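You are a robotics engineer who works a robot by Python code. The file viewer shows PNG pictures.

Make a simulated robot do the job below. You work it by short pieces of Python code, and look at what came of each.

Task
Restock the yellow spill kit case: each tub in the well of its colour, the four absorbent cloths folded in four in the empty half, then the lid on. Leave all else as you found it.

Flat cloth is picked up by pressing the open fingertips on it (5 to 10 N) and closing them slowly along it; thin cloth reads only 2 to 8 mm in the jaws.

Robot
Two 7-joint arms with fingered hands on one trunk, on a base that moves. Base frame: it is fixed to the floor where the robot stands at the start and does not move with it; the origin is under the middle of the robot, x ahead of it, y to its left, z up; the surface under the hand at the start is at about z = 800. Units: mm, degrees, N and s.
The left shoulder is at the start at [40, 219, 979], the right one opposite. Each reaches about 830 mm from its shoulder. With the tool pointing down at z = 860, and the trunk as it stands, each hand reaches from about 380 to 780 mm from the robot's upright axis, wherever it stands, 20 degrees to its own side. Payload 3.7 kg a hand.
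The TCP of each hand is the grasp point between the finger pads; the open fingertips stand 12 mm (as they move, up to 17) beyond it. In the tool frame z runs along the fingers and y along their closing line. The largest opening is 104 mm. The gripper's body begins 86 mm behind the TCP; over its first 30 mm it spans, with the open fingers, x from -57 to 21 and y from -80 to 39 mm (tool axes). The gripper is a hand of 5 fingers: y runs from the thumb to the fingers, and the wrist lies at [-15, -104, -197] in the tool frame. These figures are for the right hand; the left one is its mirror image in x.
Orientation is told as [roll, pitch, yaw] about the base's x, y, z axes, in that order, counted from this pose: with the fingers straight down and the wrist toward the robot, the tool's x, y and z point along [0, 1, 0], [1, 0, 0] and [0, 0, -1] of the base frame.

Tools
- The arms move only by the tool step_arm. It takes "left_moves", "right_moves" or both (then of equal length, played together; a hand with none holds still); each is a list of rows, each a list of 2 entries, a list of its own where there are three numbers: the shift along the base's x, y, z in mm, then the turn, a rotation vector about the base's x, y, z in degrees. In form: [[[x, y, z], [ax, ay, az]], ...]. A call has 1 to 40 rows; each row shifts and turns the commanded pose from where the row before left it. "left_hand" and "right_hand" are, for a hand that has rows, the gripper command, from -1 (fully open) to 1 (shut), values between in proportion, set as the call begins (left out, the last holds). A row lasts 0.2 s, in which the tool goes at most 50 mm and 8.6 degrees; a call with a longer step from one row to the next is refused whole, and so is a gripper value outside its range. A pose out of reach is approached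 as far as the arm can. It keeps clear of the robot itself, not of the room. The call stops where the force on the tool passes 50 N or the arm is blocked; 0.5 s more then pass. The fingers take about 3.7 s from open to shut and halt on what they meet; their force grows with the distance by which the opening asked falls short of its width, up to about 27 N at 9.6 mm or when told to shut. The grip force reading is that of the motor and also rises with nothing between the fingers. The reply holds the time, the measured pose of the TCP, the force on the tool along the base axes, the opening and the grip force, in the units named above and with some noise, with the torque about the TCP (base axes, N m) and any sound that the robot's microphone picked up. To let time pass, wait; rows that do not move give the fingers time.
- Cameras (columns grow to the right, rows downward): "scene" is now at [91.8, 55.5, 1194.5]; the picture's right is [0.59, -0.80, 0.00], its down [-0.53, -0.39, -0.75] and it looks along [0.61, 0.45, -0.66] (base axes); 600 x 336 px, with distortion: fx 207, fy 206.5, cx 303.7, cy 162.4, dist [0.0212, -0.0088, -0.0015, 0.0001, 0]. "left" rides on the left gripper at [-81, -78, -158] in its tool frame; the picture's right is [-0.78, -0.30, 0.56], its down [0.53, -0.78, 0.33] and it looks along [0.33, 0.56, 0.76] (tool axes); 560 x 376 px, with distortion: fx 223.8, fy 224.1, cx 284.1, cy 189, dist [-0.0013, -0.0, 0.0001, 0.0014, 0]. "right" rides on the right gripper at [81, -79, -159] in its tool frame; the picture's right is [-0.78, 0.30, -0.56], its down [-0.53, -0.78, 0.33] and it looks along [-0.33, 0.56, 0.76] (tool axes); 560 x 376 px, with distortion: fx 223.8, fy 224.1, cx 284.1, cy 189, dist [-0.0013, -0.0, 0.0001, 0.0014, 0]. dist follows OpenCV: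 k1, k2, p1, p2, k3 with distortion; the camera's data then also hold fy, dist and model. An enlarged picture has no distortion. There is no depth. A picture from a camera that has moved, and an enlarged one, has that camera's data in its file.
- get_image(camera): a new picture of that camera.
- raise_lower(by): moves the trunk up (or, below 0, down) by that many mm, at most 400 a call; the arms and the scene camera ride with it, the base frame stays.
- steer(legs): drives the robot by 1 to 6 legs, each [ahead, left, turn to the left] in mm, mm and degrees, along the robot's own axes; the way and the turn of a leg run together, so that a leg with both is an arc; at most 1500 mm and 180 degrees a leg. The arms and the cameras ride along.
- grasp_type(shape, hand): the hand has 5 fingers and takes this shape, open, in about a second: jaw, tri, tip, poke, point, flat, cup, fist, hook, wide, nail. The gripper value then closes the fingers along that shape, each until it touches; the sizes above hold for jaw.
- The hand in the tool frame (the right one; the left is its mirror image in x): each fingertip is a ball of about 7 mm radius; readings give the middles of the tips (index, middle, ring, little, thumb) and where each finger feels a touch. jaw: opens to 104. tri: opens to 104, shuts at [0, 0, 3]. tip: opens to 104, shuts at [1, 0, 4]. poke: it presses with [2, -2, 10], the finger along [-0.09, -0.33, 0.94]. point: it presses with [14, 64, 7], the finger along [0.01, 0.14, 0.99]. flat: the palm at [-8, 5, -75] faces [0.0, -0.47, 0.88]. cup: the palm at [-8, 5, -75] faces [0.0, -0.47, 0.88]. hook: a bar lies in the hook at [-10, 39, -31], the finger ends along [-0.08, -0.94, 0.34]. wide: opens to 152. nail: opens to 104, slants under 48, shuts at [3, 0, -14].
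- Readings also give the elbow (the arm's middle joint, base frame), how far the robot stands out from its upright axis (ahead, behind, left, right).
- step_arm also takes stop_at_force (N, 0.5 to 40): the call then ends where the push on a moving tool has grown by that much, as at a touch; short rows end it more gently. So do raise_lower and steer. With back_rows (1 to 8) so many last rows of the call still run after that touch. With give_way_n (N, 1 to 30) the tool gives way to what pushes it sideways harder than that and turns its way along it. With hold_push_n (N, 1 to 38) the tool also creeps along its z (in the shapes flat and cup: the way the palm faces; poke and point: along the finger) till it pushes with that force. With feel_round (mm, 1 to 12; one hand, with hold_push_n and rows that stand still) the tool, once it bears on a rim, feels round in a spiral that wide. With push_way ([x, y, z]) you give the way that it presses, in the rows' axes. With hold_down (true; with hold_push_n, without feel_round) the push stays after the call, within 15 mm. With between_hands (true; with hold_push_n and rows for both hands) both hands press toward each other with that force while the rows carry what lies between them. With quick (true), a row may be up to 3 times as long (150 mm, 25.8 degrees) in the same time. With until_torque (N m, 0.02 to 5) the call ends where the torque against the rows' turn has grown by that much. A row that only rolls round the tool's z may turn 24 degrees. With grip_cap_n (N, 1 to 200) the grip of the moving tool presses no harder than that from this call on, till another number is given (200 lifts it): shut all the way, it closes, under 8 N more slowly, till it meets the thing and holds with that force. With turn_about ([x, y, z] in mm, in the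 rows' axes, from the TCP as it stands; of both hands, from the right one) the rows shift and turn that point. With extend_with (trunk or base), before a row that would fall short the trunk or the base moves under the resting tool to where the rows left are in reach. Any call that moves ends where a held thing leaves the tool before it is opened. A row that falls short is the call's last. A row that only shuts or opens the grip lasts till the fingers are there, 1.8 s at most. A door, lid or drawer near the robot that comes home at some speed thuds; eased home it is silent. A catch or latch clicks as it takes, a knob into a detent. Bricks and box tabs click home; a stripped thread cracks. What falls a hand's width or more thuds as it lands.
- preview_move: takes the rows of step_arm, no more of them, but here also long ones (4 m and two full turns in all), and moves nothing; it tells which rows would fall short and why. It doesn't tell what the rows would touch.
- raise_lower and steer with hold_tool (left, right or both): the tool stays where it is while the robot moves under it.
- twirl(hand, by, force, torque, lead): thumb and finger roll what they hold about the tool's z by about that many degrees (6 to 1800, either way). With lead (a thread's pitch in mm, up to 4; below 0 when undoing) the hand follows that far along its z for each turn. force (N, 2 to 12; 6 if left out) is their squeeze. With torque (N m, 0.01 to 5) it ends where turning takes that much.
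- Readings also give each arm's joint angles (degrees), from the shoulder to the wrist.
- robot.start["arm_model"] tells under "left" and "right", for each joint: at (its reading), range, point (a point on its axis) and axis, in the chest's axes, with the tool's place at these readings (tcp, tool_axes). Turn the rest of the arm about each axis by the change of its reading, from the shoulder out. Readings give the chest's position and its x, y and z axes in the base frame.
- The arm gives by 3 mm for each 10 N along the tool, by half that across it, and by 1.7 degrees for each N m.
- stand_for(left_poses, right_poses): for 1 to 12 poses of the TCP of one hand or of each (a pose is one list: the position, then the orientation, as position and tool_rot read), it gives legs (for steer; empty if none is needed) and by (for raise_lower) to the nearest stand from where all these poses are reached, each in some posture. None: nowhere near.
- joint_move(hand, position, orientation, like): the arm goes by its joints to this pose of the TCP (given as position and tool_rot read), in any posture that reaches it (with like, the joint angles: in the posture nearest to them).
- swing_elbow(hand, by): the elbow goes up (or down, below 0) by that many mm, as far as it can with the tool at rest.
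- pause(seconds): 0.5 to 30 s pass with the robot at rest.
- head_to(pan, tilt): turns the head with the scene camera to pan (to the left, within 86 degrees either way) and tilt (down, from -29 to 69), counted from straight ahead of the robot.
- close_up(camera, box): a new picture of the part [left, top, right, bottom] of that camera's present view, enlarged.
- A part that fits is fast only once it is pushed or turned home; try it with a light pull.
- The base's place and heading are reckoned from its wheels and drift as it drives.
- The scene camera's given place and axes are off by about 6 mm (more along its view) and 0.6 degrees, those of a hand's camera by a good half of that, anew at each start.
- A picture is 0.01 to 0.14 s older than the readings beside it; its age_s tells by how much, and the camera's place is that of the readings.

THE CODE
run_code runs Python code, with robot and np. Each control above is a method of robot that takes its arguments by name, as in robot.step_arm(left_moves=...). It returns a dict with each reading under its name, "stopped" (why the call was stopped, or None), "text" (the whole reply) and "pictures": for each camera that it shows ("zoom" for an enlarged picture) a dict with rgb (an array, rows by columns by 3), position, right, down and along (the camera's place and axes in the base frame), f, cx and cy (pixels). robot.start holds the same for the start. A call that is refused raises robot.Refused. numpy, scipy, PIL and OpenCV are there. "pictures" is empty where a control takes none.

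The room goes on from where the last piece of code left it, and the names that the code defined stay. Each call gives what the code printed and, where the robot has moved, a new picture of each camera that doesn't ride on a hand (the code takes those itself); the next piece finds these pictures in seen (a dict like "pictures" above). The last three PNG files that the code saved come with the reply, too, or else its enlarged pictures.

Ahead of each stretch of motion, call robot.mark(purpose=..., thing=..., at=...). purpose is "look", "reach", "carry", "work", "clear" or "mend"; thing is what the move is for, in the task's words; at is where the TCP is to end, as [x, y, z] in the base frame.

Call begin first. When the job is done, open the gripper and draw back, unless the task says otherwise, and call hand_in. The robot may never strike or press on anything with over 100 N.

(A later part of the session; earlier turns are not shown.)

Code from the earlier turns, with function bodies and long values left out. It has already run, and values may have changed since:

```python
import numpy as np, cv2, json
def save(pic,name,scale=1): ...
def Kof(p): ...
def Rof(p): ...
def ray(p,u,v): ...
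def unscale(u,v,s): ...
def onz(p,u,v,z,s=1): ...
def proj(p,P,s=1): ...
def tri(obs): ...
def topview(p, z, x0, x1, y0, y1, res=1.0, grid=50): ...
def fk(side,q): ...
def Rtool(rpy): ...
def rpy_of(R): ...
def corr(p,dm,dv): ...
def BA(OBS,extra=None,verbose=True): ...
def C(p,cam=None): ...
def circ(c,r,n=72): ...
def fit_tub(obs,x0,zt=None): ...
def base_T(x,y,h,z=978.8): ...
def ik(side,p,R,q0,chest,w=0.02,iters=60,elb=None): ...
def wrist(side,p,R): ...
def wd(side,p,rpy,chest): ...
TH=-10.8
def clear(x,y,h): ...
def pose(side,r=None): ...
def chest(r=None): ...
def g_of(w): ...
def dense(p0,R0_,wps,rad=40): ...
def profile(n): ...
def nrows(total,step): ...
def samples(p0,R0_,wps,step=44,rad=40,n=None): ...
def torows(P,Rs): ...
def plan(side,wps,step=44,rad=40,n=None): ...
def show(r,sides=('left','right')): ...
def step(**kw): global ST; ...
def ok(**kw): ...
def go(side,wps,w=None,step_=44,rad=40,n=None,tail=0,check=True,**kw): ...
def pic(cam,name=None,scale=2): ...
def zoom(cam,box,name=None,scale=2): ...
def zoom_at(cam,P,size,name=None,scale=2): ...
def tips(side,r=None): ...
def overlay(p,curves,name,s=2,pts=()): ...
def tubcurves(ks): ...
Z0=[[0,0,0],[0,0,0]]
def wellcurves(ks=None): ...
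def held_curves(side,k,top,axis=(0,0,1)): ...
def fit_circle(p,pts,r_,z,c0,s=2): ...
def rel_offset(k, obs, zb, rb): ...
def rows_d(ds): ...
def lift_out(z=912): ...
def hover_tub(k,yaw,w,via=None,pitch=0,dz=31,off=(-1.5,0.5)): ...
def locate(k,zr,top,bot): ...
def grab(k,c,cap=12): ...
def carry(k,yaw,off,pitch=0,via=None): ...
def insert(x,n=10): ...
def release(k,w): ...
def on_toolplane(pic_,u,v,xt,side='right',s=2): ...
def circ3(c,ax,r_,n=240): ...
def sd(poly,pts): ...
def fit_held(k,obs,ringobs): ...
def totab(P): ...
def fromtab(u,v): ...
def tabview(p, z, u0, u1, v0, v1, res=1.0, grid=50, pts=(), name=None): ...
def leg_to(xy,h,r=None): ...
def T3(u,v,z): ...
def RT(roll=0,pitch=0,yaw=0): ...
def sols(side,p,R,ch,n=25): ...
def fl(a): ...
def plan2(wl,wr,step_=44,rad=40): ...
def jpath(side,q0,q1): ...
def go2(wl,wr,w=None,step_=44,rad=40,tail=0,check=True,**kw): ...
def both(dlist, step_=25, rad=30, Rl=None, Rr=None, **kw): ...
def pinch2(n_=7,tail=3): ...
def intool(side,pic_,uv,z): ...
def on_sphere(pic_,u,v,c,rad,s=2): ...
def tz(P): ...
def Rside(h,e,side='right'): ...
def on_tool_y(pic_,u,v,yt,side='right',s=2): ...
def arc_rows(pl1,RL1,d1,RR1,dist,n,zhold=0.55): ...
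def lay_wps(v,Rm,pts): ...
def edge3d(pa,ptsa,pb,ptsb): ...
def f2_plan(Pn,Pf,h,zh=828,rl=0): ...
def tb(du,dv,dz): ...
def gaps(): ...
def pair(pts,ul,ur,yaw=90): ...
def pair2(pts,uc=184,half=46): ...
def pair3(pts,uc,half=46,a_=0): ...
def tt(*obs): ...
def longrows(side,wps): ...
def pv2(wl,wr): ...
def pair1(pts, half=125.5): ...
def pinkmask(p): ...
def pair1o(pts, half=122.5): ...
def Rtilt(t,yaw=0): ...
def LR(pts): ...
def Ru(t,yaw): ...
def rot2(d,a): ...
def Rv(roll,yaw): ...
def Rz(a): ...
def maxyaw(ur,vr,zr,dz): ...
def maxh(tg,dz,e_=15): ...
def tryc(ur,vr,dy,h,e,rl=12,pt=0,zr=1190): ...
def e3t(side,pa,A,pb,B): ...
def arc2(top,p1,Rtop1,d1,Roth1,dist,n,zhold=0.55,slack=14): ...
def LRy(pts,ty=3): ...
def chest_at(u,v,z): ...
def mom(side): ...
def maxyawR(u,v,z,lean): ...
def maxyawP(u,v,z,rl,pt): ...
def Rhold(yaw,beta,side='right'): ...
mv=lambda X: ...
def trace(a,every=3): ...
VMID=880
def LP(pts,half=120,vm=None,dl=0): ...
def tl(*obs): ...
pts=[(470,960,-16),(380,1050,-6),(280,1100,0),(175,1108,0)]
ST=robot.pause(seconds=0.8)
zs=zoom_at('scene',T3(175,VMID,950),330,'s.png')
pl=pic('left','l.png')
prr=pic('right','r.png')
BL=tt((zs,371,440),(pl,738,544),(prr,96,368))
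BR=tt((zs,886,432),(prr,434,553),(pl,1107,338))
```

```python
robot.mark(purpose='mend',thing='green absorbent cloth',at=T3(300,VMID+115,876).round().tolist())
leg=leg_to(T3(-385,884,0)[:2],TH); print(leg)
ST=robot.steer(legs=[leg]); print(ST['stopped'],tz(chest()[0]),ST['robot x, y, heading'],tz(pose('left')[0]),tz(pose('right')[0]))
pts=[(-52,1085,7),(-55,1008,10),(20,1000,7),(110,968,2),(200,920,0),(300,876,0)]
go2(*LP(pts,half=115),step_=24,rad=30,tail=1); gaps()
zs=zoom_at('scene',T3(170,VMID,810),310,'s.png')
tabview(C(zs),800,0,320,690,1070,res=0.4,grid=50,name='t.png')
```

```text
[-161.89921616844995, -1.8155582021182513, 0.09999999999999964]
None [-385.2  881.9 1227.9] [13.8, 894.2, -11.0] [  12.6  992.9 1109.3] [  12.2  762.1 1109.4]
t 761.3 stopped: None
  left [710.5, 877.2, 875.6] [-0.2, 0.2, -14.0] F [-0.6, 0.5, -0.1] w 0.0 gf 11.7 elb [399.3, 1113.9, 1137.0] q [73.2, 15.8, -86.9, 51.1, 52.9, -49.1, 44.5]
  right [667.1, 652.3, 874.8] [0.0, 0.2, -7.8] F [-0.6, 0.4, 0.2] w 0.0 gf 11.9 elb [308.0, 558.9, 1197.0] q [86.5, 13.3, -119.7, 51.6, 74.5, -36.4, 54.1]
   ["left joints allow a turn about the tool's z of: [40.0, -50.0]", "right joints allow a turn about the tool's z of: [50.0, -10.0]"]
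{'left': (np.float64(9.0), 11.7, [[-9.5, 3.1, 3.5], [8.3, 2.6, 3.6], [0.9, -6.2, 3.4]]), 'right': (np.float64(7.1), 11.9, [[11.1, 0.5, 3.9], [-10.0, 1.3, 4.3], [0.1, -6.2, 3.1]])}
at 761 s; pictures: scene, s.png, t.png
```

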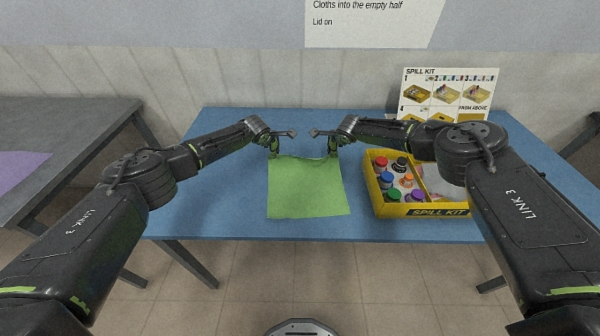

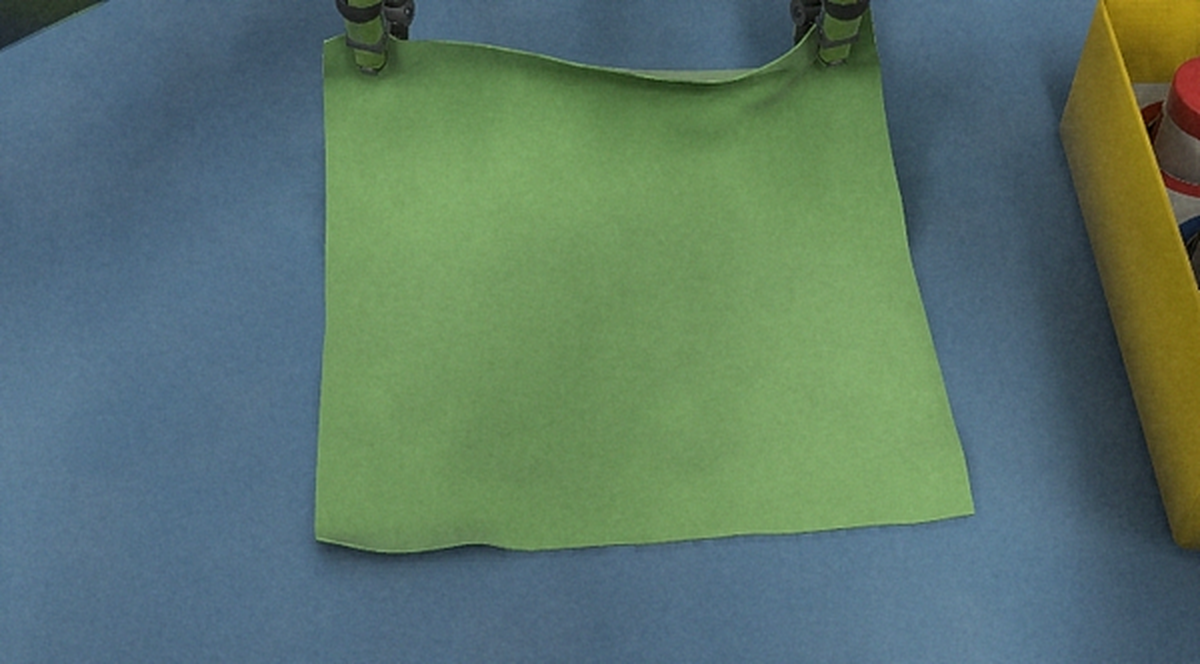

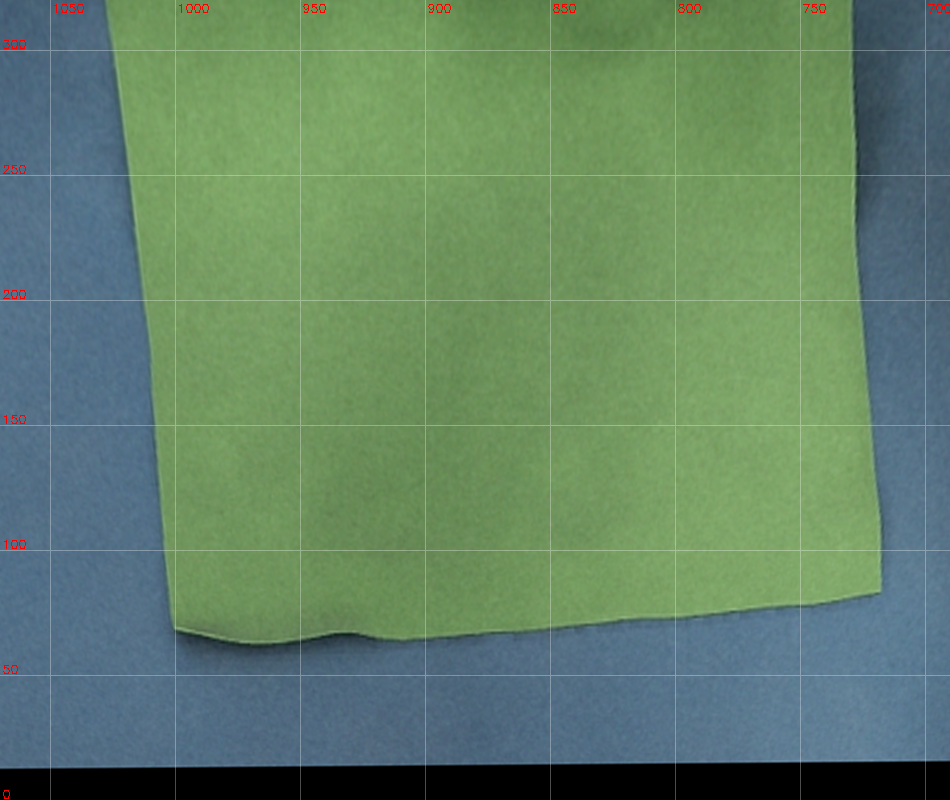

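```python
zsl=zoom_at('scene',pose('left')[0],60,'s2.png'); zsr=zoom_at('scene',pose('right')[0],60,'s3.png')
tabview(C(zs),803,0,320,690,1070,res=0.4,grid=50)
print(tz(onz(C(zs),316,540,808,2)),tz(onz(C(zs),974,514,800,2)),tz(onz(C(zs),530,551,800,2)))
```

```text
[ 63.7 998.8 808. ] [ 83.  717.9 800. ] [ 63.7 909.1 800. ]
at 761 s; pictures: s2.png, s3.png
```

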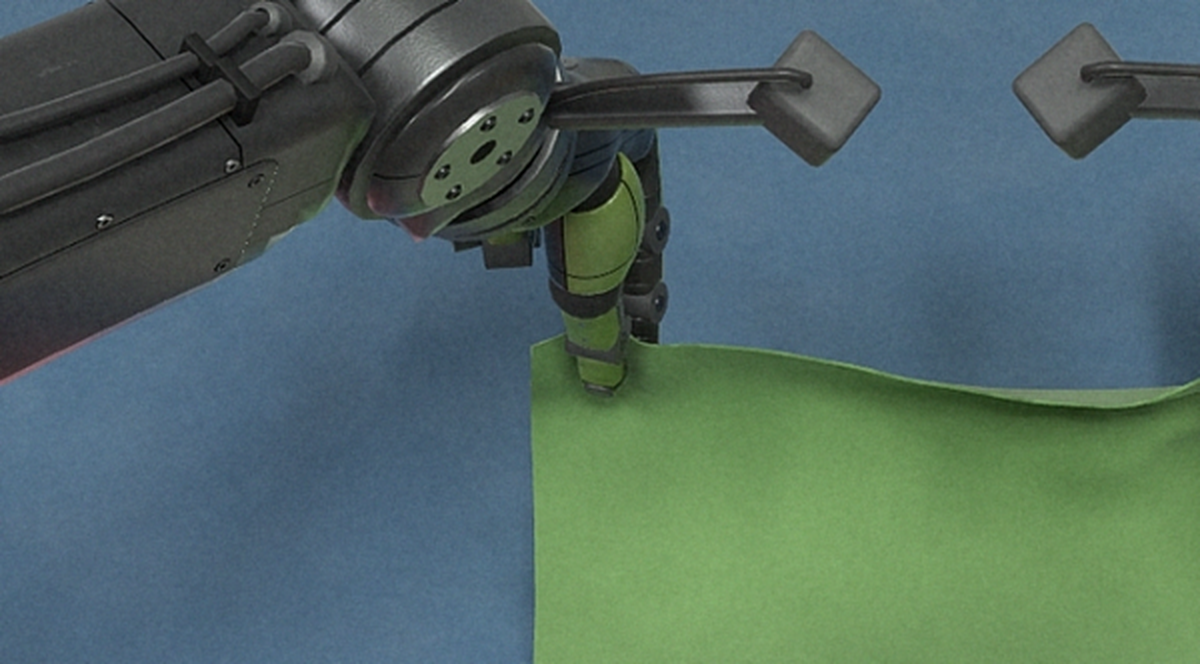

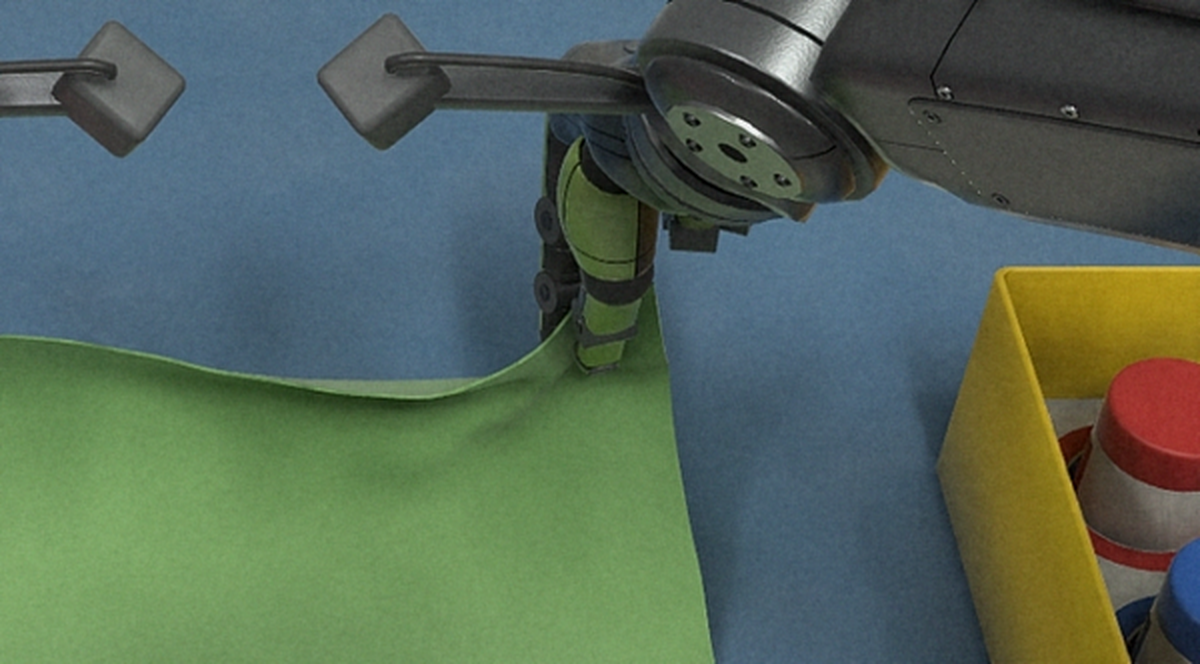

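```python
wl=[];wr=[]
for (ug,zg,t),s in zip([(369,899,-4),(318,906,-12),(264,888,-22),(228,855,-30),(215,826,-32)],[0.25,0.5,0.75,0.93,1]):
    ul=198+(ug-328)*126/124; ur=223+(ug-328)*115/124
    zl_=800+(zg-800)*(126/124 if s<1 else 1); zr_=800+(zg-800)*(115/124 if s<1 else 1)
    vl=995+(975.5-995)*s; vr=765+(747-765)*s
    Rz_=Rz(4.5*min(1,s*1.5))
    wl.append((T3(ul,vl,zl_),Rz_@Rtilt(t,-3))); wr.append((T3(ur,vr,zr_),Rz_@Rtilt(t,3)))
    print(tz(wl[-1][0]).round(),tz(wr[-1][0]).round(),round(np.linalg.norm(wl[-1][0]-wr[-1][0])))
robot.mark(purpose='work',thing='green absorbent cloth: first fold',at=wl[-1][0].round().tolist())
go2(wl,wr,step_=20,rad=30,tail=1); gaps()
zs=zoom_at('scene',T3(140,862,810),260,'s.png'); zl=zoom_at('left',pose('left')[0],190,'l.png'); zr=zoom_at('right',pose('right')[0],190,'r.png')
```

```text
[240. 990. 901.] [261. 761. 892.] 231
[188. 985. 908.] [214. 756. 898.] 231
[133. 980. 889.] [164. 752. 882.] 231
[ 96. 977. 856.] [130. 748. 851.] 231
[ 83. 976. 826.] [118. 747. 826.] 231
t 765.0 stopped: None
  left [491.6, 898.8, 826.0] [2.0, -32.0, -9.7] F [-1.9, -1.0, 0.1] w 0.0 gf 12.0 elb [332.0, 1210.8, 1048.1] q [50.7, 31.8, -104.6, 108.1, -25.0, -84.8, 106.5]
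  right [483.0, 667.8, 827.4] [-1.9, -32.3, -2.7] F [-0.2, 1.1, 0.2] w 0.0 gf 12.1 elb [215.0, 452.1, 1124.0] q [69.0, 37.2, -124.2, 106.2, -24.5, -70.3, 121.0]
   ["left joints allow a turn about the tool's z of: [110.0, -110.0]", "right joints allow a turn about the tool's z of: [140.0, -320.0]"]
{'left': (np.float64(10.0), 12.0, [[-9.5, 3.1, 3.5], [8.9, 1.8, 4.5], [-0.2, -7.6, 4.5]]), 'right': (np.float64(7.6), 12.1, [[11.1, 0.5, 3.9], [-9.4, 2.2, 4.5], [0.1, -6.2, 3.1]])}
at 765 s; pictures: scene, s.png, l.png, r.png
```

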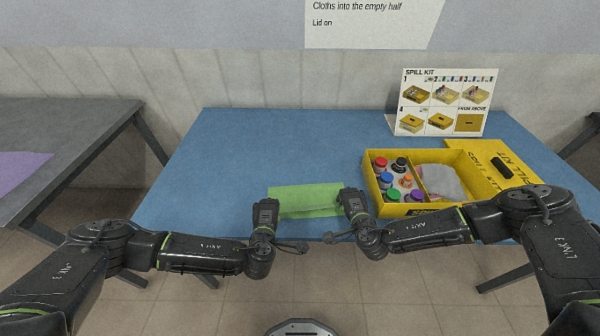

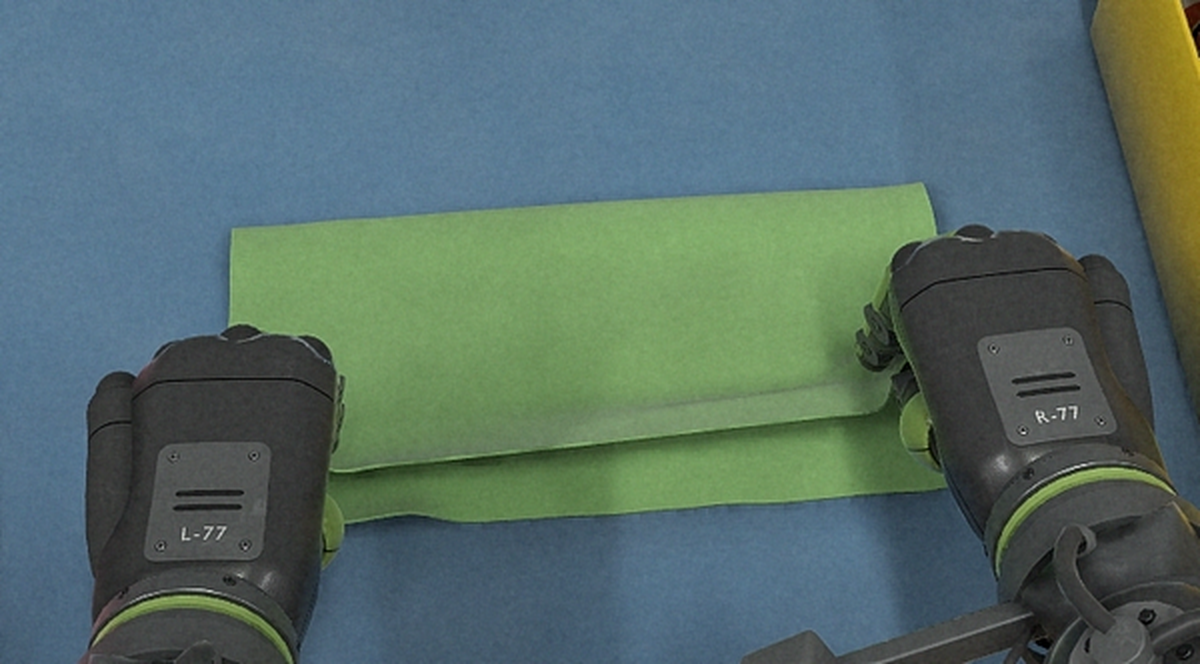

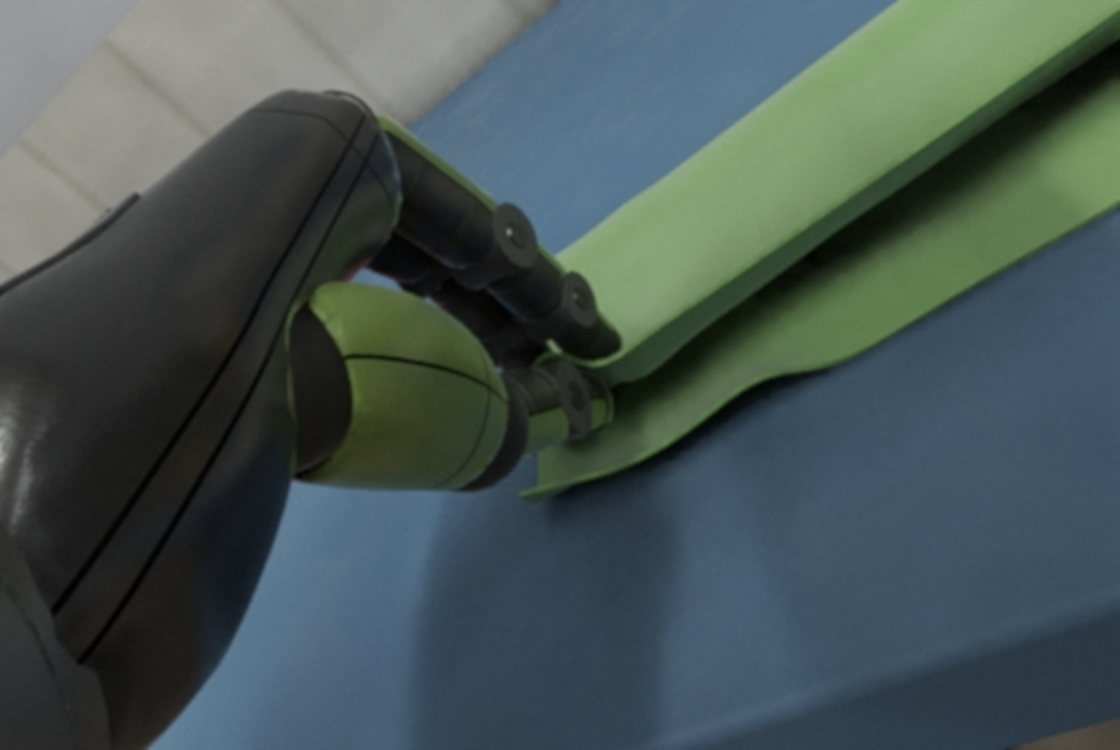

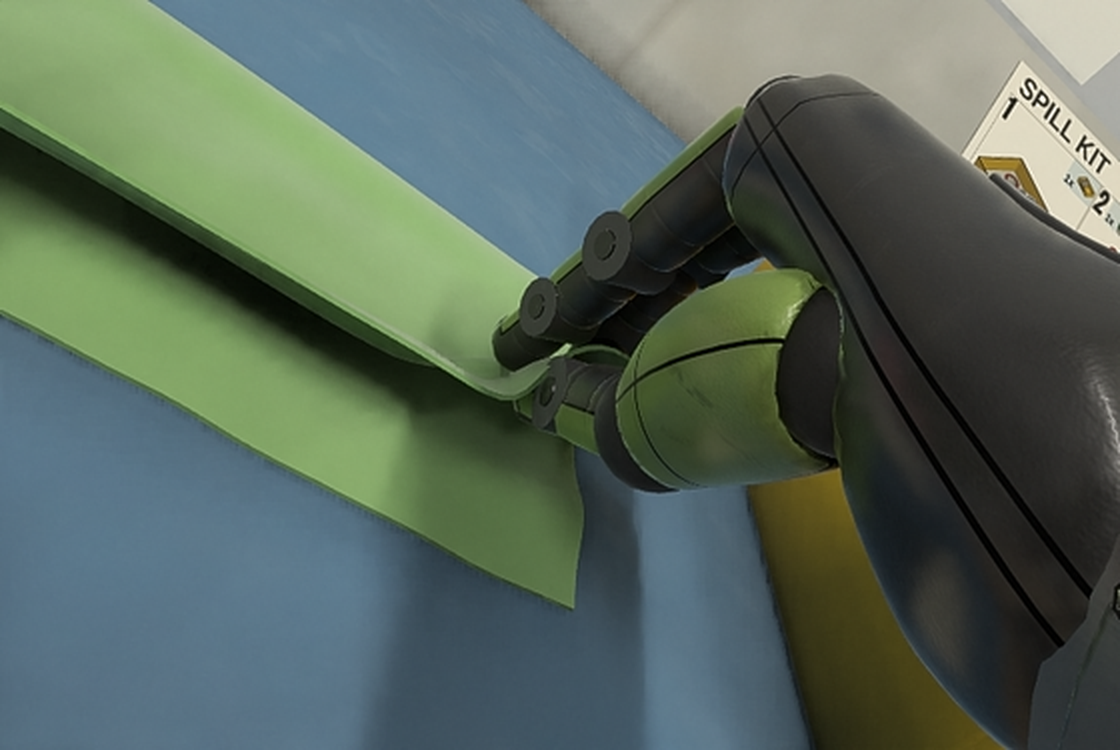

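```python
e3t('right',zs,[(640,438),(720,429),(800,419),(860,414)],zr,[(0,105),(150,195),(300,285),(420,352),(470,385),(510,397)])
e3t('left',zs,[(350,471),(420,462),(520,450)],zl,[(620,358),(680,318),(780,255),(900,165),(1020,80),(1119,15)])
for uv in [(345,521),(460,521),(640,513),(800,501),(940,488)]: print(tz(onz(C(zs),*uv,801,2)).round())
for uv in [(232,228),(560,203),(922,183)]: print('spine',tz(onz(C(zs),*uv,820,2)).round())
```

```text
[ 86. 849. 823.] 0.0 tool [106. -16.  -9.]
[ 90. 819. 822.] 0.1 tool [ 75. -17.  -7.]
[ 94. 790. 823.] 0.1 tool [ 46. -17.  -7.]
[ 96. 768. 824.] 0.0 tool [ 24. -17.  -8.]
[ 66. 952. 832.] 0.0 tool [-22. -11. -15.]
[ 71. 927. 830.] 0.0 tool [-47.  -8. -12.]
[ 77. 892. 829.] 0.0 tool [-83.  -4.  -9.]
[ 64. 955. 801.]
[ 64. 914. 801.]
[ 68. 848. 801.]
[ 73. 789. 801.]
[ 79. 737. 801.]
spine [ 181. 1009.  820.]
spine [195. 878. 820.]
spine [207. 730. 820.]
at 765 s; pictures: none, as the robot has not moved
```

```python
pl_,_=pose('left'); pr_,_=pose('right')
go2([(pl_+tb(-3,-1,-3),None)],[(pr_+tb(-11,0,-4),None)],step_=8)
robot.mark(purpose='clear',thing='green absorbent cloth',at=(pose('left')[0]+tb(-62,8,31)).round().tolist())
step(left_moves=[Z0]*2,right_moves=[Z0]*2,left_hand=g_of(13),right_hand=g_of(13))
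pl_,_=pose('left'); pr_,_=pose('right')
go2([(pl_+tb(-22,0,1),None),(pl_+tb(-48,2,8),None),(pl_+tb(-62,6,35),None)],[(pr_+tb(-22,-2,0),None),(pr_+tb(-52,-6,6),None),(pr_+tb(-68,-10,35),None)],step_=16,rad=20,tail=2)
zs=zoom_at('scene',T3(135,862,810),240,'s.png')
tabview(C(zs),803,20,260,670,1050,res=0.4,grid=50,name='t.png')
```

```text
t 766.2 stopped: None
  left [488.5, 898.8, 823.4] [2.0, -32.0, -9.7] F [-1.6, -1.1, -0.1] w 0.0 gf 12.2 elb [329.8, 1210.0, 1046.0] q [50.3, 31.6, -104.7, 108.0, -25.4, -85.1, 106.6]
  right [473.0, 669.7, 823.2] [-1.9, -32.2, -2.7] F [-0.2, 0.4, 0.1] w 0.0 gf 11.4 elb [212.1, 451.0, 1119.0] q [67.7, 37.5, -124.3, 107.2, -25.6, -71.6, 120.9]
   ["left joints allow a turn about the tool's z of: [110.0, -110.0]", "right joints allow a turn about the tool's z of: [130.0, -320.0]"]
t 767.4 stopped: None
  left [488.6, 898.9, 823.4] [2.1, -32.0, -9.7] F [-1.6, -0.9, 0.0] w 14.0 gf 0.1 elb [329.8, 1210.0, 1046.0] q [50.3, 31.6, -104.7, 108.0, -25.4, -85.1, 106.6]
  right [473.0, 669.8, 823.2] [-2.0, -32.2, -2.6] F [-0.4, 0.2, 0.2] w 13.5 gf 0.1 elb [212.1, 451.0, 1119.0] q [67.7, 37.5, -124.3, 107.2, -25.6, -71.6, 120.9]
   ["left joints allow a turn about the tool's z of: [110.0, -110.0]", "right joints allow a turn about the tool's z of: [130.0, -320.0]"]
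t 769.5 stopped: None
  left [429.2, 916.8, 858.5] [2.0, -31.9, -9.7] F [-1.8, -0.7, 0.0] w 14.0 gf 0.0 elb [320.0, 1229.9, 1045.1] q [48.4, 35.2, -106.7, 122.7, -29.0, -96.2, 102.8]
  right [404.7, 673.0, 858.5] [-1.9, -32.2, -2.6] F [-0.3, 0.8, 0.0] w 13.8 gf 0.0 elb [175.0, 423.0, 1117.9] q [64.6, 45.6, -123.0, 123.6, -30.0, -80.3, 113.8]
   ["left joints allow a turn about the tool's z of: [110.0, -90.0]", "right joints allow a turn about the tool's z of: [120.0, -90.0]"]
at 769 s; pictures: scene, s.png, t.png
```

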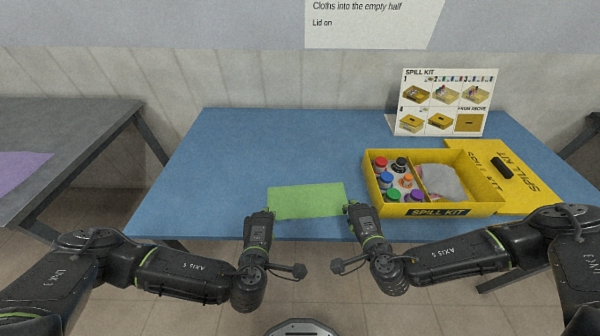

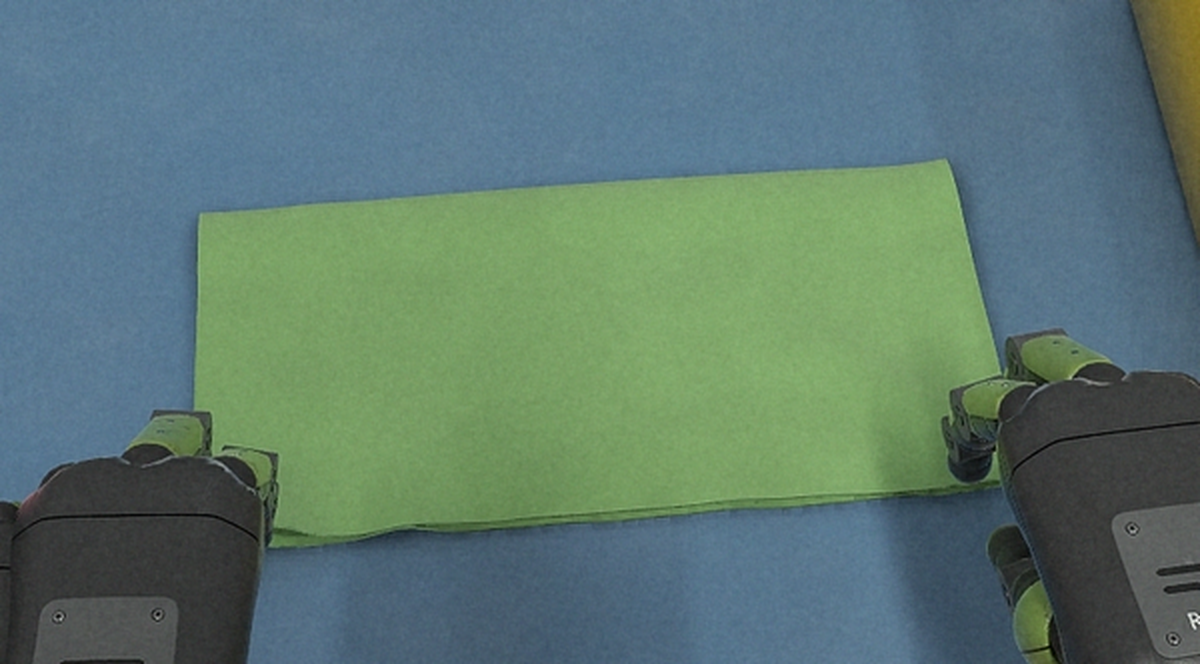

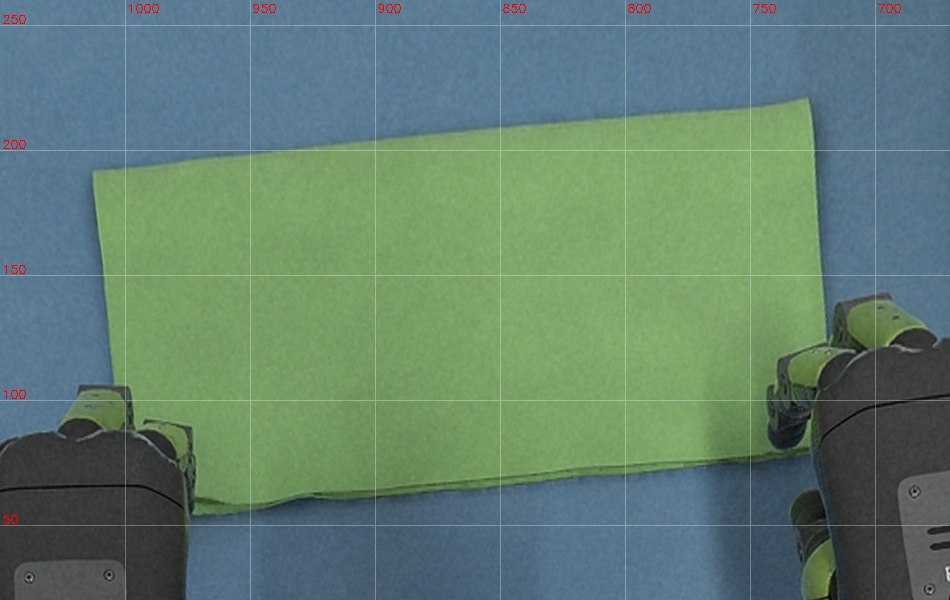

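```python
Pm=T3(125,857,823); Rm=RT(0,0,95.5)
robot.mark(purpose='reach',thing='middle of the folded green cloth',at=Pm.round().tolist())
wr=[(T3(68,780,888),Rtilt(-16,40)),(T3(120,850,868),RT(0,0,90)),(Pm,Rm)]
wl=[(T3(25,1040,900),Rtilt(-26,0)),(T3(30,1120,960),Rtilt(-20,-15))]
a=plan2(wl,wr,36,30)
for k in a: a[k]=a[k]+[Z0]
if ok(**a):
    step(**a,right_hand=g_of(52))
    print(ST['right_moment'],ST['right_force'])
    zs=zoom_at('scene',T3(135,862,810),240,'s.png'); zr=zoom_at('right',Pm,260,'r.png')
    tabview(C(zs),803,20,260,670,1050,res=0.4,grid=50,name='t.png')
    p,R=pose('right'); f=np.array(ST['right_fingertips'])
    for k in (0,1,4): X=p+R@f[k]; print(k,(proj(C(zs),X)[0]*2).round(),(proj(C(zr),X)[0]*2).round())
```

```text
t 773.9 stopped: None
  left [467.7, 1051.1, 958.7] [5.2, -19.6, -26.4] F [-1.5, -0.3, 0.0] w 14.0 gf 0.0 elb [231.1, 1387.9, 1197.9] q [72.4, 77.7, -101.9, 139.1, 4.9, -52.1, 78.4]
  right [511.7, 774.9, 822.9] [0.0, 0.3, 84.5] F [-0.7, 0.7, 0.3] w 50.2 gf 0.0 elb [311.0, 567.0, 1208.0] q [88.9, 11.2, -136.7, 62.5, -12.3, 37.0, 87.1]
   ["left joints allow a turn about the tool's z of: [30.0, -90.0]", "right joints allow a turn about the tool's z of: [30.0, -40.0]"]
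[-0.1, -0.1, -0.05] [-0.7, 0.7, 0.3]
0 [523. 371.] [564. 294.]
1 [519. 326.] [601. 319.]
4 [714. 332.] [526. 478.]
at 774 s; pictures: scene, s.png, r.png, t.png
```

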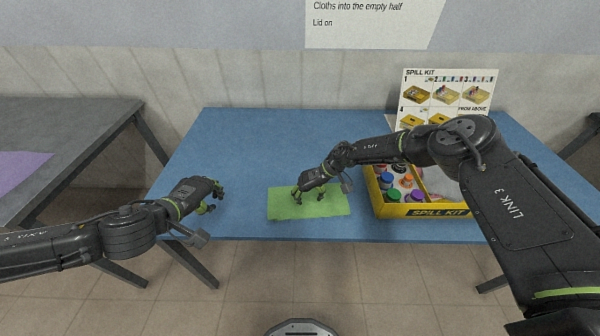

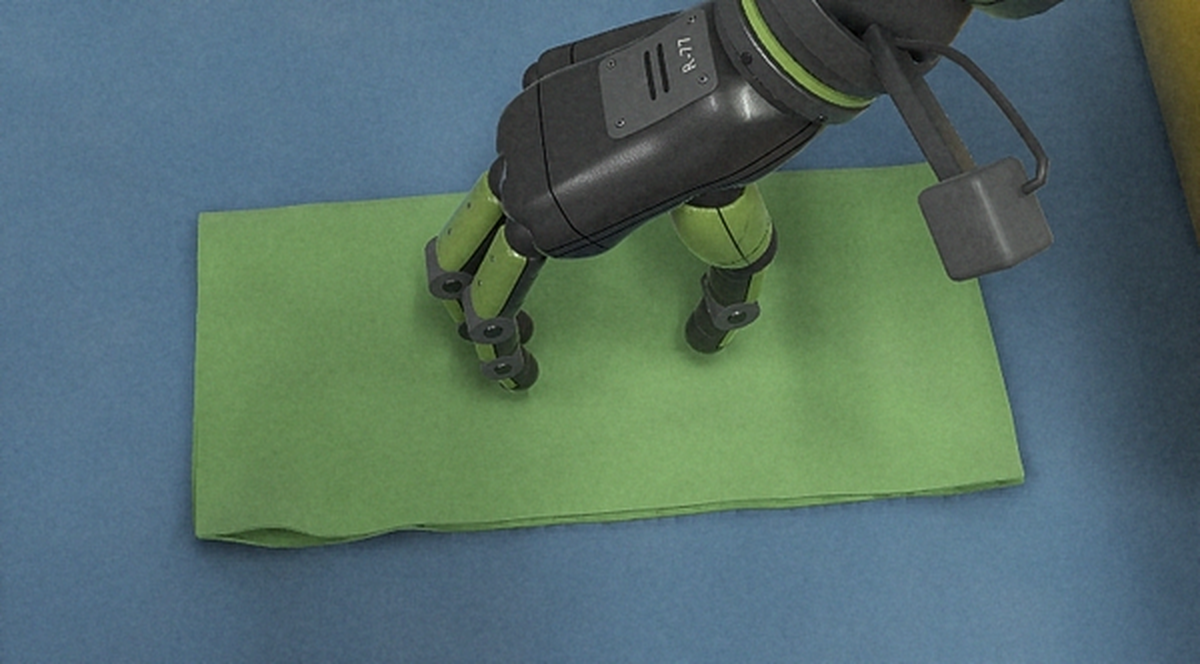

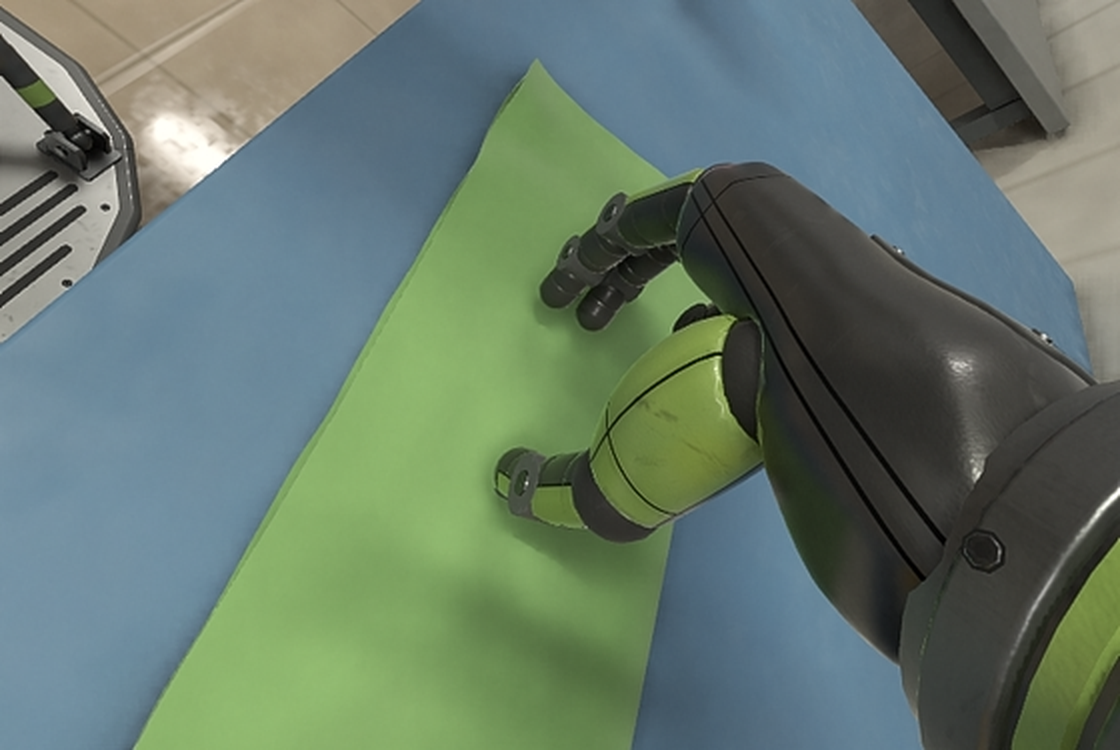

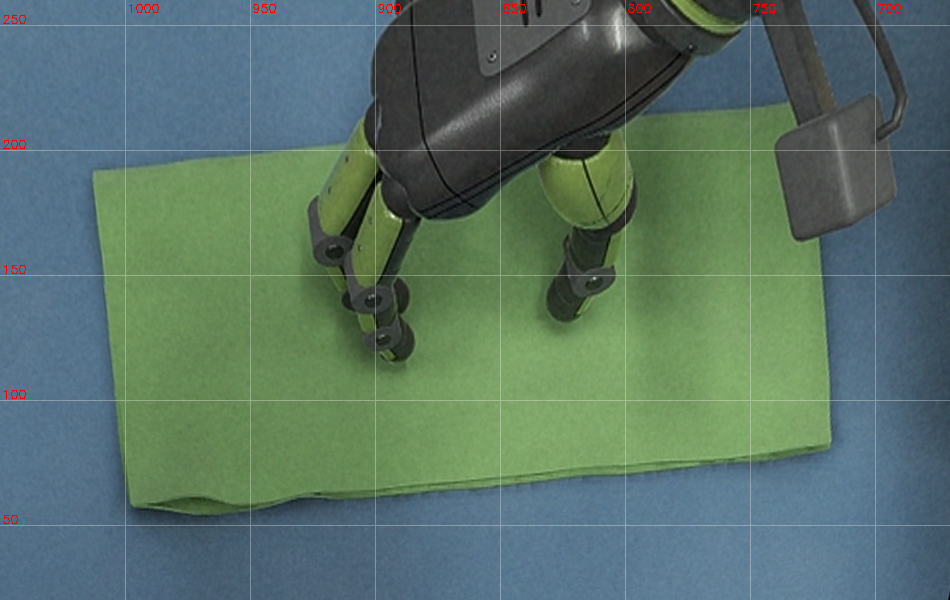

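```python
print(pose('right'), totab(pose('right')[0]))
```

```text
(array([511.7, 774.9, 822.9]), array([[-1. ,  0.1, -0. ],
       [ 0.1,  1. , -0. ],
       [ 0. , -0. , -1. ]])) [125.3 857.1]
at 774 s; pictures: none, as the robot has not moved
```

```python
ps=pic('scene','s.png'); pr=pic('right','r.png'); pl=pic('left','l.png')
print(ST['text'])
```

```text
time: 773.9
left_position: [467.7, 1051.1, 958.7]
left_tool_rot: [5.2, -19.6, -26.4]
left_force: [-1.5, -0.3, 0.0]
left_moment: [0.02, -0.17, 0.1]
left_width: 14.0
left_finger_force: 0.0
left_shape: tri
left_fingertips: [[-9.4, 12.6, 3.5], [8.9, 12.8, 3.4], [24.5, -6.7, -55.5], [37.7, -7.9, -62.0], [-0.4, -15.1, 2.8]]
left_joint angles: [72.4, 77.7, -101.9, 139.1, 4.9, -52.1, 78.4]
left_elbow: [231.1, 1387.9, 1197.9]
right_position: [511.7, 774.9, 822.9]
right_tool_rot: [0.0, 0.3, 84.5]
right_force: [-0.7, 0.7, 0.3]
right_moment: [-0.1, -0.1, -0.05]
right_width: 50.2
right_finger_force: 0.0
right_shape: tri
right_fingertips: [[9.2, 33.4, 4.0], [-9.5, 33.4, 4.3], [-24.8, -6.9, -55.1], [-36.1, -7.9, -61.9], [0.2, -34.5, 2.6]]
right_joint angles: [88.9, 11.2, -136.7, 62.5, -12.3, 37.0, 87.1]
right_elbow: [311.0, 567.0, 1208.0]
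left joints allow a turn about the tool's z of: [30.0, -90.0]
right joints allow a turn about the tool's z of: [30.0, -40.0]
trunk travel left (down, up): [-466.0, 6.0]
robot x, y, heading: [14.0, 894.1, -11.0]
stands out: [580.0, 290.0, 590.0, 340.0]
chest position: [17.0, 896.4, 1228.0]
chest axes: [[0.9824, -0.1869, -0.0025], [0.1869, 0.9824, -0.0013], [0.0027, 0.0008, 1.0]]
head pan, tilt: [0.0, 46.0]
at 774 s; pictures: s.png, r.png, l.png
```

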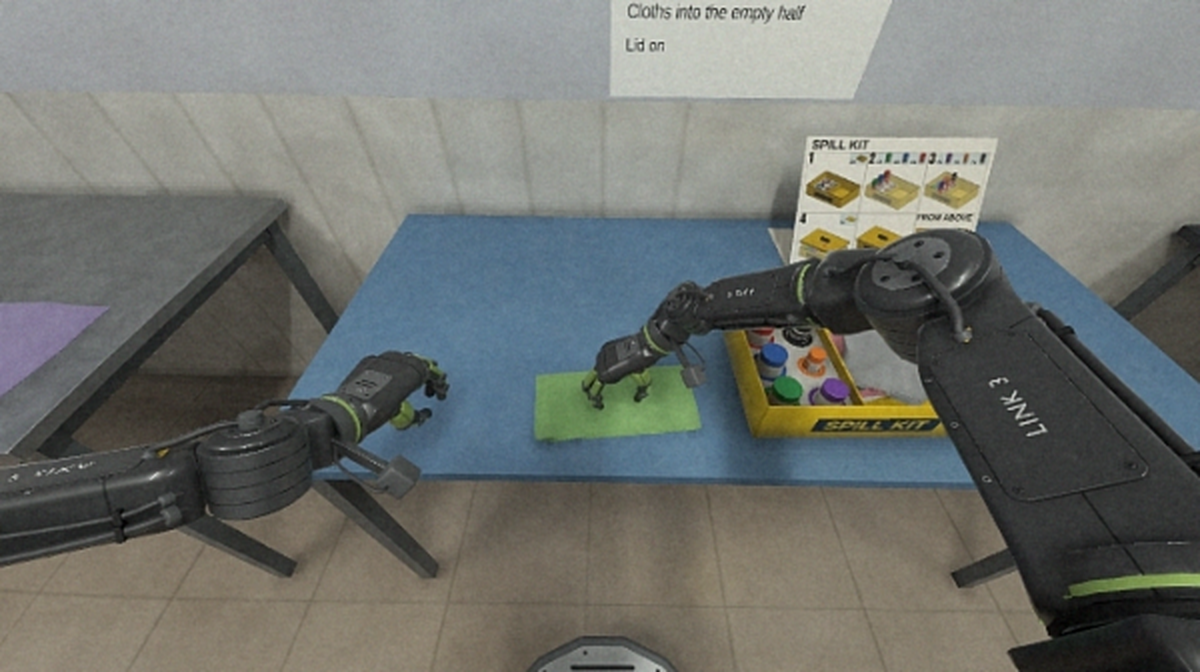

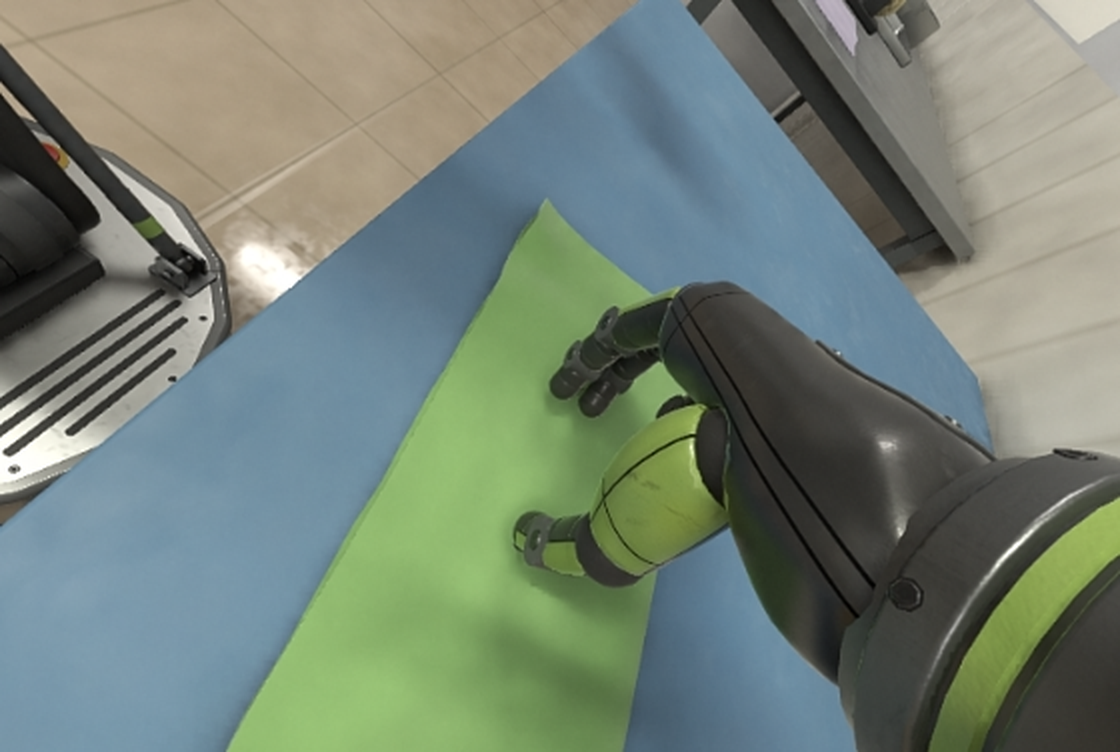

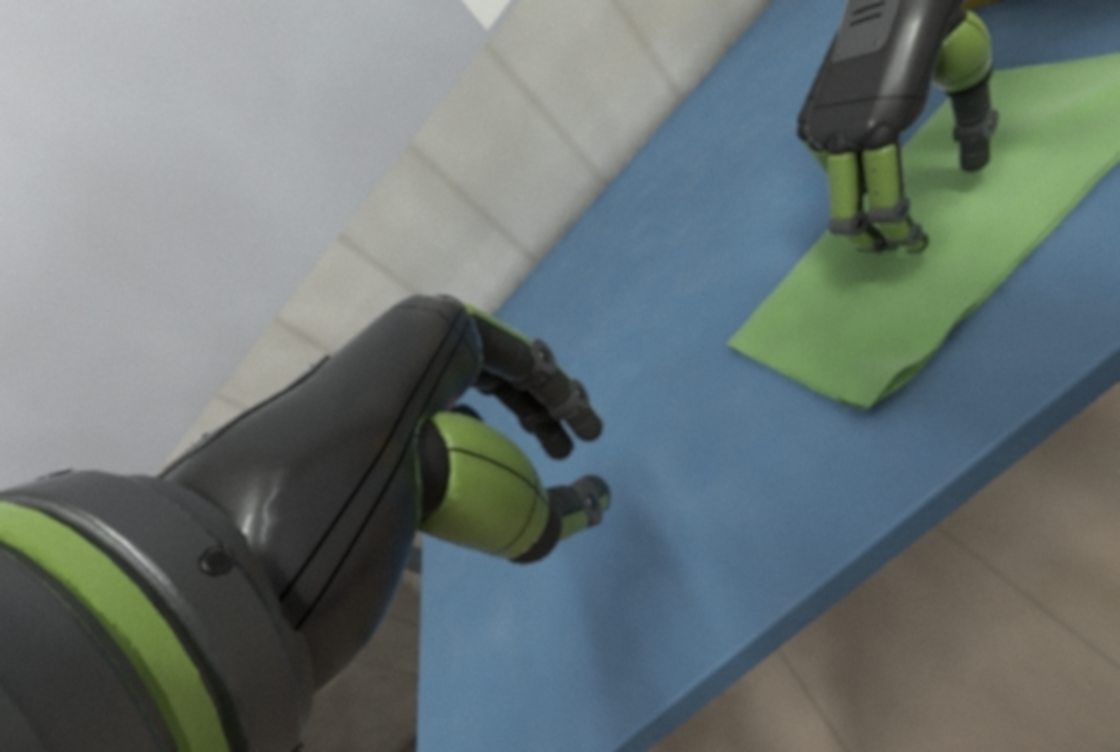

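```python
du,dv=-221-(-385),670-882
def rel(u,v,z): return T3(u-du,v-dv,z)
wps=[(T3(125,857,1050),Rv(0,92)),(rel(208,420,1050),Rv(-30,90)),(rel(208,222,1038),Rv(-60,90)),(rel(208,212,980),Rv(-62,90)),(rel(208,265,940),Rv(-64,90)),(rel(208,322,915),Rv(-60,90)),(rel(208,345,896),Rv(-54,90)),(rel(208,368,880),Rv(-38,90)),(rel(208,411,878),Rv(-30,90)),(rel(208,416,878),Rv(-18,62)),(rel(203,471,993),Rv(-18,62))]
pv2(None,wps)
print([ (k,v['range']) for k,v in enumerate(robot.start['arm_model']['right']['joints'])] if 'joints' in robot.start['arm_model']['right'] else robot.start['arm_model']['right'])
```

```text
every row is in reach
right fingertips at the last pose, as now bent (base frame): [[407.0, 649.0, 978.0], [421.0, 638.0, 981.0], [412.0, 617.0, 1050.0], [420.0, 611.0, 1059.0], [372.0, 594.0, 999.0]]
{'at': [117.79, 9.96, -76.59, 95.92, -97.47, 102.75, -95.97], 'range': [[-66.0, 170.0], [-23.0, 147.0], [-147.0, 147.0], [2.0, 144.0], [-164.0, 164.0], [-115.0, 115.0], [-172.0, 172.0]], 'point': [[39.6, -152.9, 0.2], [39.6, -221.5, 0.1], [122.5, -238.0, 43.8], [316.8, -257.5, 151.4], [329.6, -168.1, 183.4], [319.7, 25.1, 230.6], [352.4, 25.1, 186.3]], 'axis': [[0.0, -1.0, -0.0024], [0.4666, 0.0021, -0.8845], [0.8711, -0.174, 0.4592], [-0.4894, -0.2304, 0.8411], [-0.0494, 0.9703, 0.237], [-0.7996, 0.1038, -0.5914], [0.5946, -0.0007, -0.804]], 'slides': [False, False, False, False, False, False, False], 'tcp': [422.4, 39.9, 32.4], 'tool_axes': [[0.0002, 1.0, -0.0008], [1.0, -0.0002, -0.009], [-0.009, -0.0008, -1.0]]}
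at 774 s; pictures: scene
```

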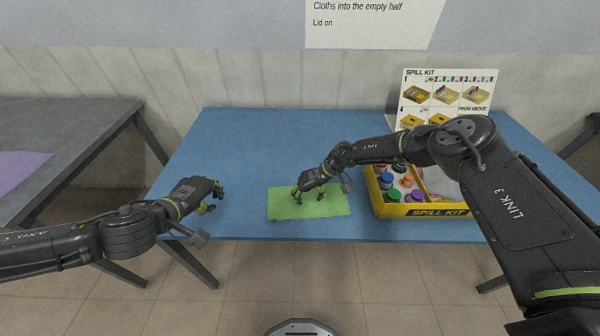

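```python
robot.mark(purpose="work",thing="green absorbent cloth (second fold)",at=T3(125,857,809).round().tolist())
r=step(right_moves=[[[0,0,-6],[0,0,0]],[[0,0,-3],[0,0,0]]]+[Z0]*4,hold_push_n=8)
p,R=pose('right'); m=np.array(ST['right_moment'])-[-0.1,-0.1,-0.05]; f=np.array(ST['right_force'])-[-0.7,0.7,0.3]
m=R.T@m; f=R.T@f
print('cop y',(m[0]*1000+11*f[1])/f[2],'x',(11*f[0]-m[1]*1000)/f[2],f, totab(p))
print([l for l in ST['text'].split('\n') if 'touch' in l])
```

```text
t 775.3 stopped: None
  right [512.0, 776.0, 810.1] [-0.1, -0.1, 84.6] F [-1.5, -0.1, 8.8] w 52.1 gf 0.1 elb [311.1, 570.0, 1194.0] q [86.4, 10.6, -136.0, 59.7, -12.3, 37.6, 85.6]
   ["right joints allow a turn about the tool's z of: [200.0, -40.0]"]
cop y 15.563280061740542 x 8.729353060802092 [ 0.7 -0.9 -8.5] [125.4 858.2]
[]
at 775 s; pictures: scene
```

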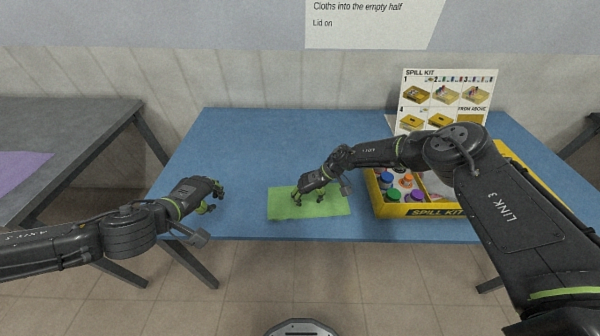

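```python
print(ST['text'])
p,R=pose('right')
z=zoom_at('left',p+[0,0,-5],160,'zl.png')
z=zoom_at('right',p+[0,0,-5],200,'zr.png')
```

```text
time: 775.3
left_position: [467.5, 1051.0, 958.8]
left_tool_rot: [5.2, -19.7, -26.5]
left_force: [-1.6, -0.2, -0.1]
left_mean force: [-1.59, -0.19, -0.04]
left_moment: [0.01, -0.17, 0.1]
left_width: 14.0
left_finger_force: 0.0
left_shape: tri
left_fingertips: [[-9.4, 12.6, 3.5], [8.9, 12.8, 3.4], [24.5, -6.7, -55.5], [37.7, -7.9, -62.0], [-0.4, -15.1, 2.8]]
left_joint angles: [72.5, 77.5, -101.9, 138.9, 5.0, -52.0, 78.3]
left_elbow: [232.0, 1388.0, 1197.9]
right_position: [512.0, 776.0, 810.1]
right_tool_rot: [-0.1, -0.1, 84.6]
right_force: [-1.5, -0.1, 8.8]
right_mean force: [-1.93, -0.01, 8.92]
right_moment: [0.03, -0.03, -0.01]
right_width: 52.1
right_finger_force: 0.1
right_shape: tri
right_fingertips: [[8.2, 32.6, 3.9], [-9.5, 33.4, 4.3], [-24.8, -6.9, -55.1], [-36.1, -7.9, -61.9], [0.2, -34.5, 2.6]]
right_joint angles: [86.4, 10.6, -136.0, 59.7, -12.3, 37.6, 85.6]
right_elbow: [311.1, 570.0, 1194.0]
right joints allow a turn about the tool's z of: [200.0, -40.0]
trunk travel left (down, up): [-466.0, 6.0]
robot x, y, heading: [13.9, 894.1, -11.0]
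stands out: [580.0, 290.0, 590.0, 340.0]
chest position: [15.8, 896.6, 1228.0]
chest axes: [[0.9824, -0.1869, -0.0014], [0.1869, 0.9824, -0.0013], [0.0016, 0.001, 1.0]]
head pan, tilt: [0.0, 46.0]
at 775 s; pictures: zl.png, zr.png
```

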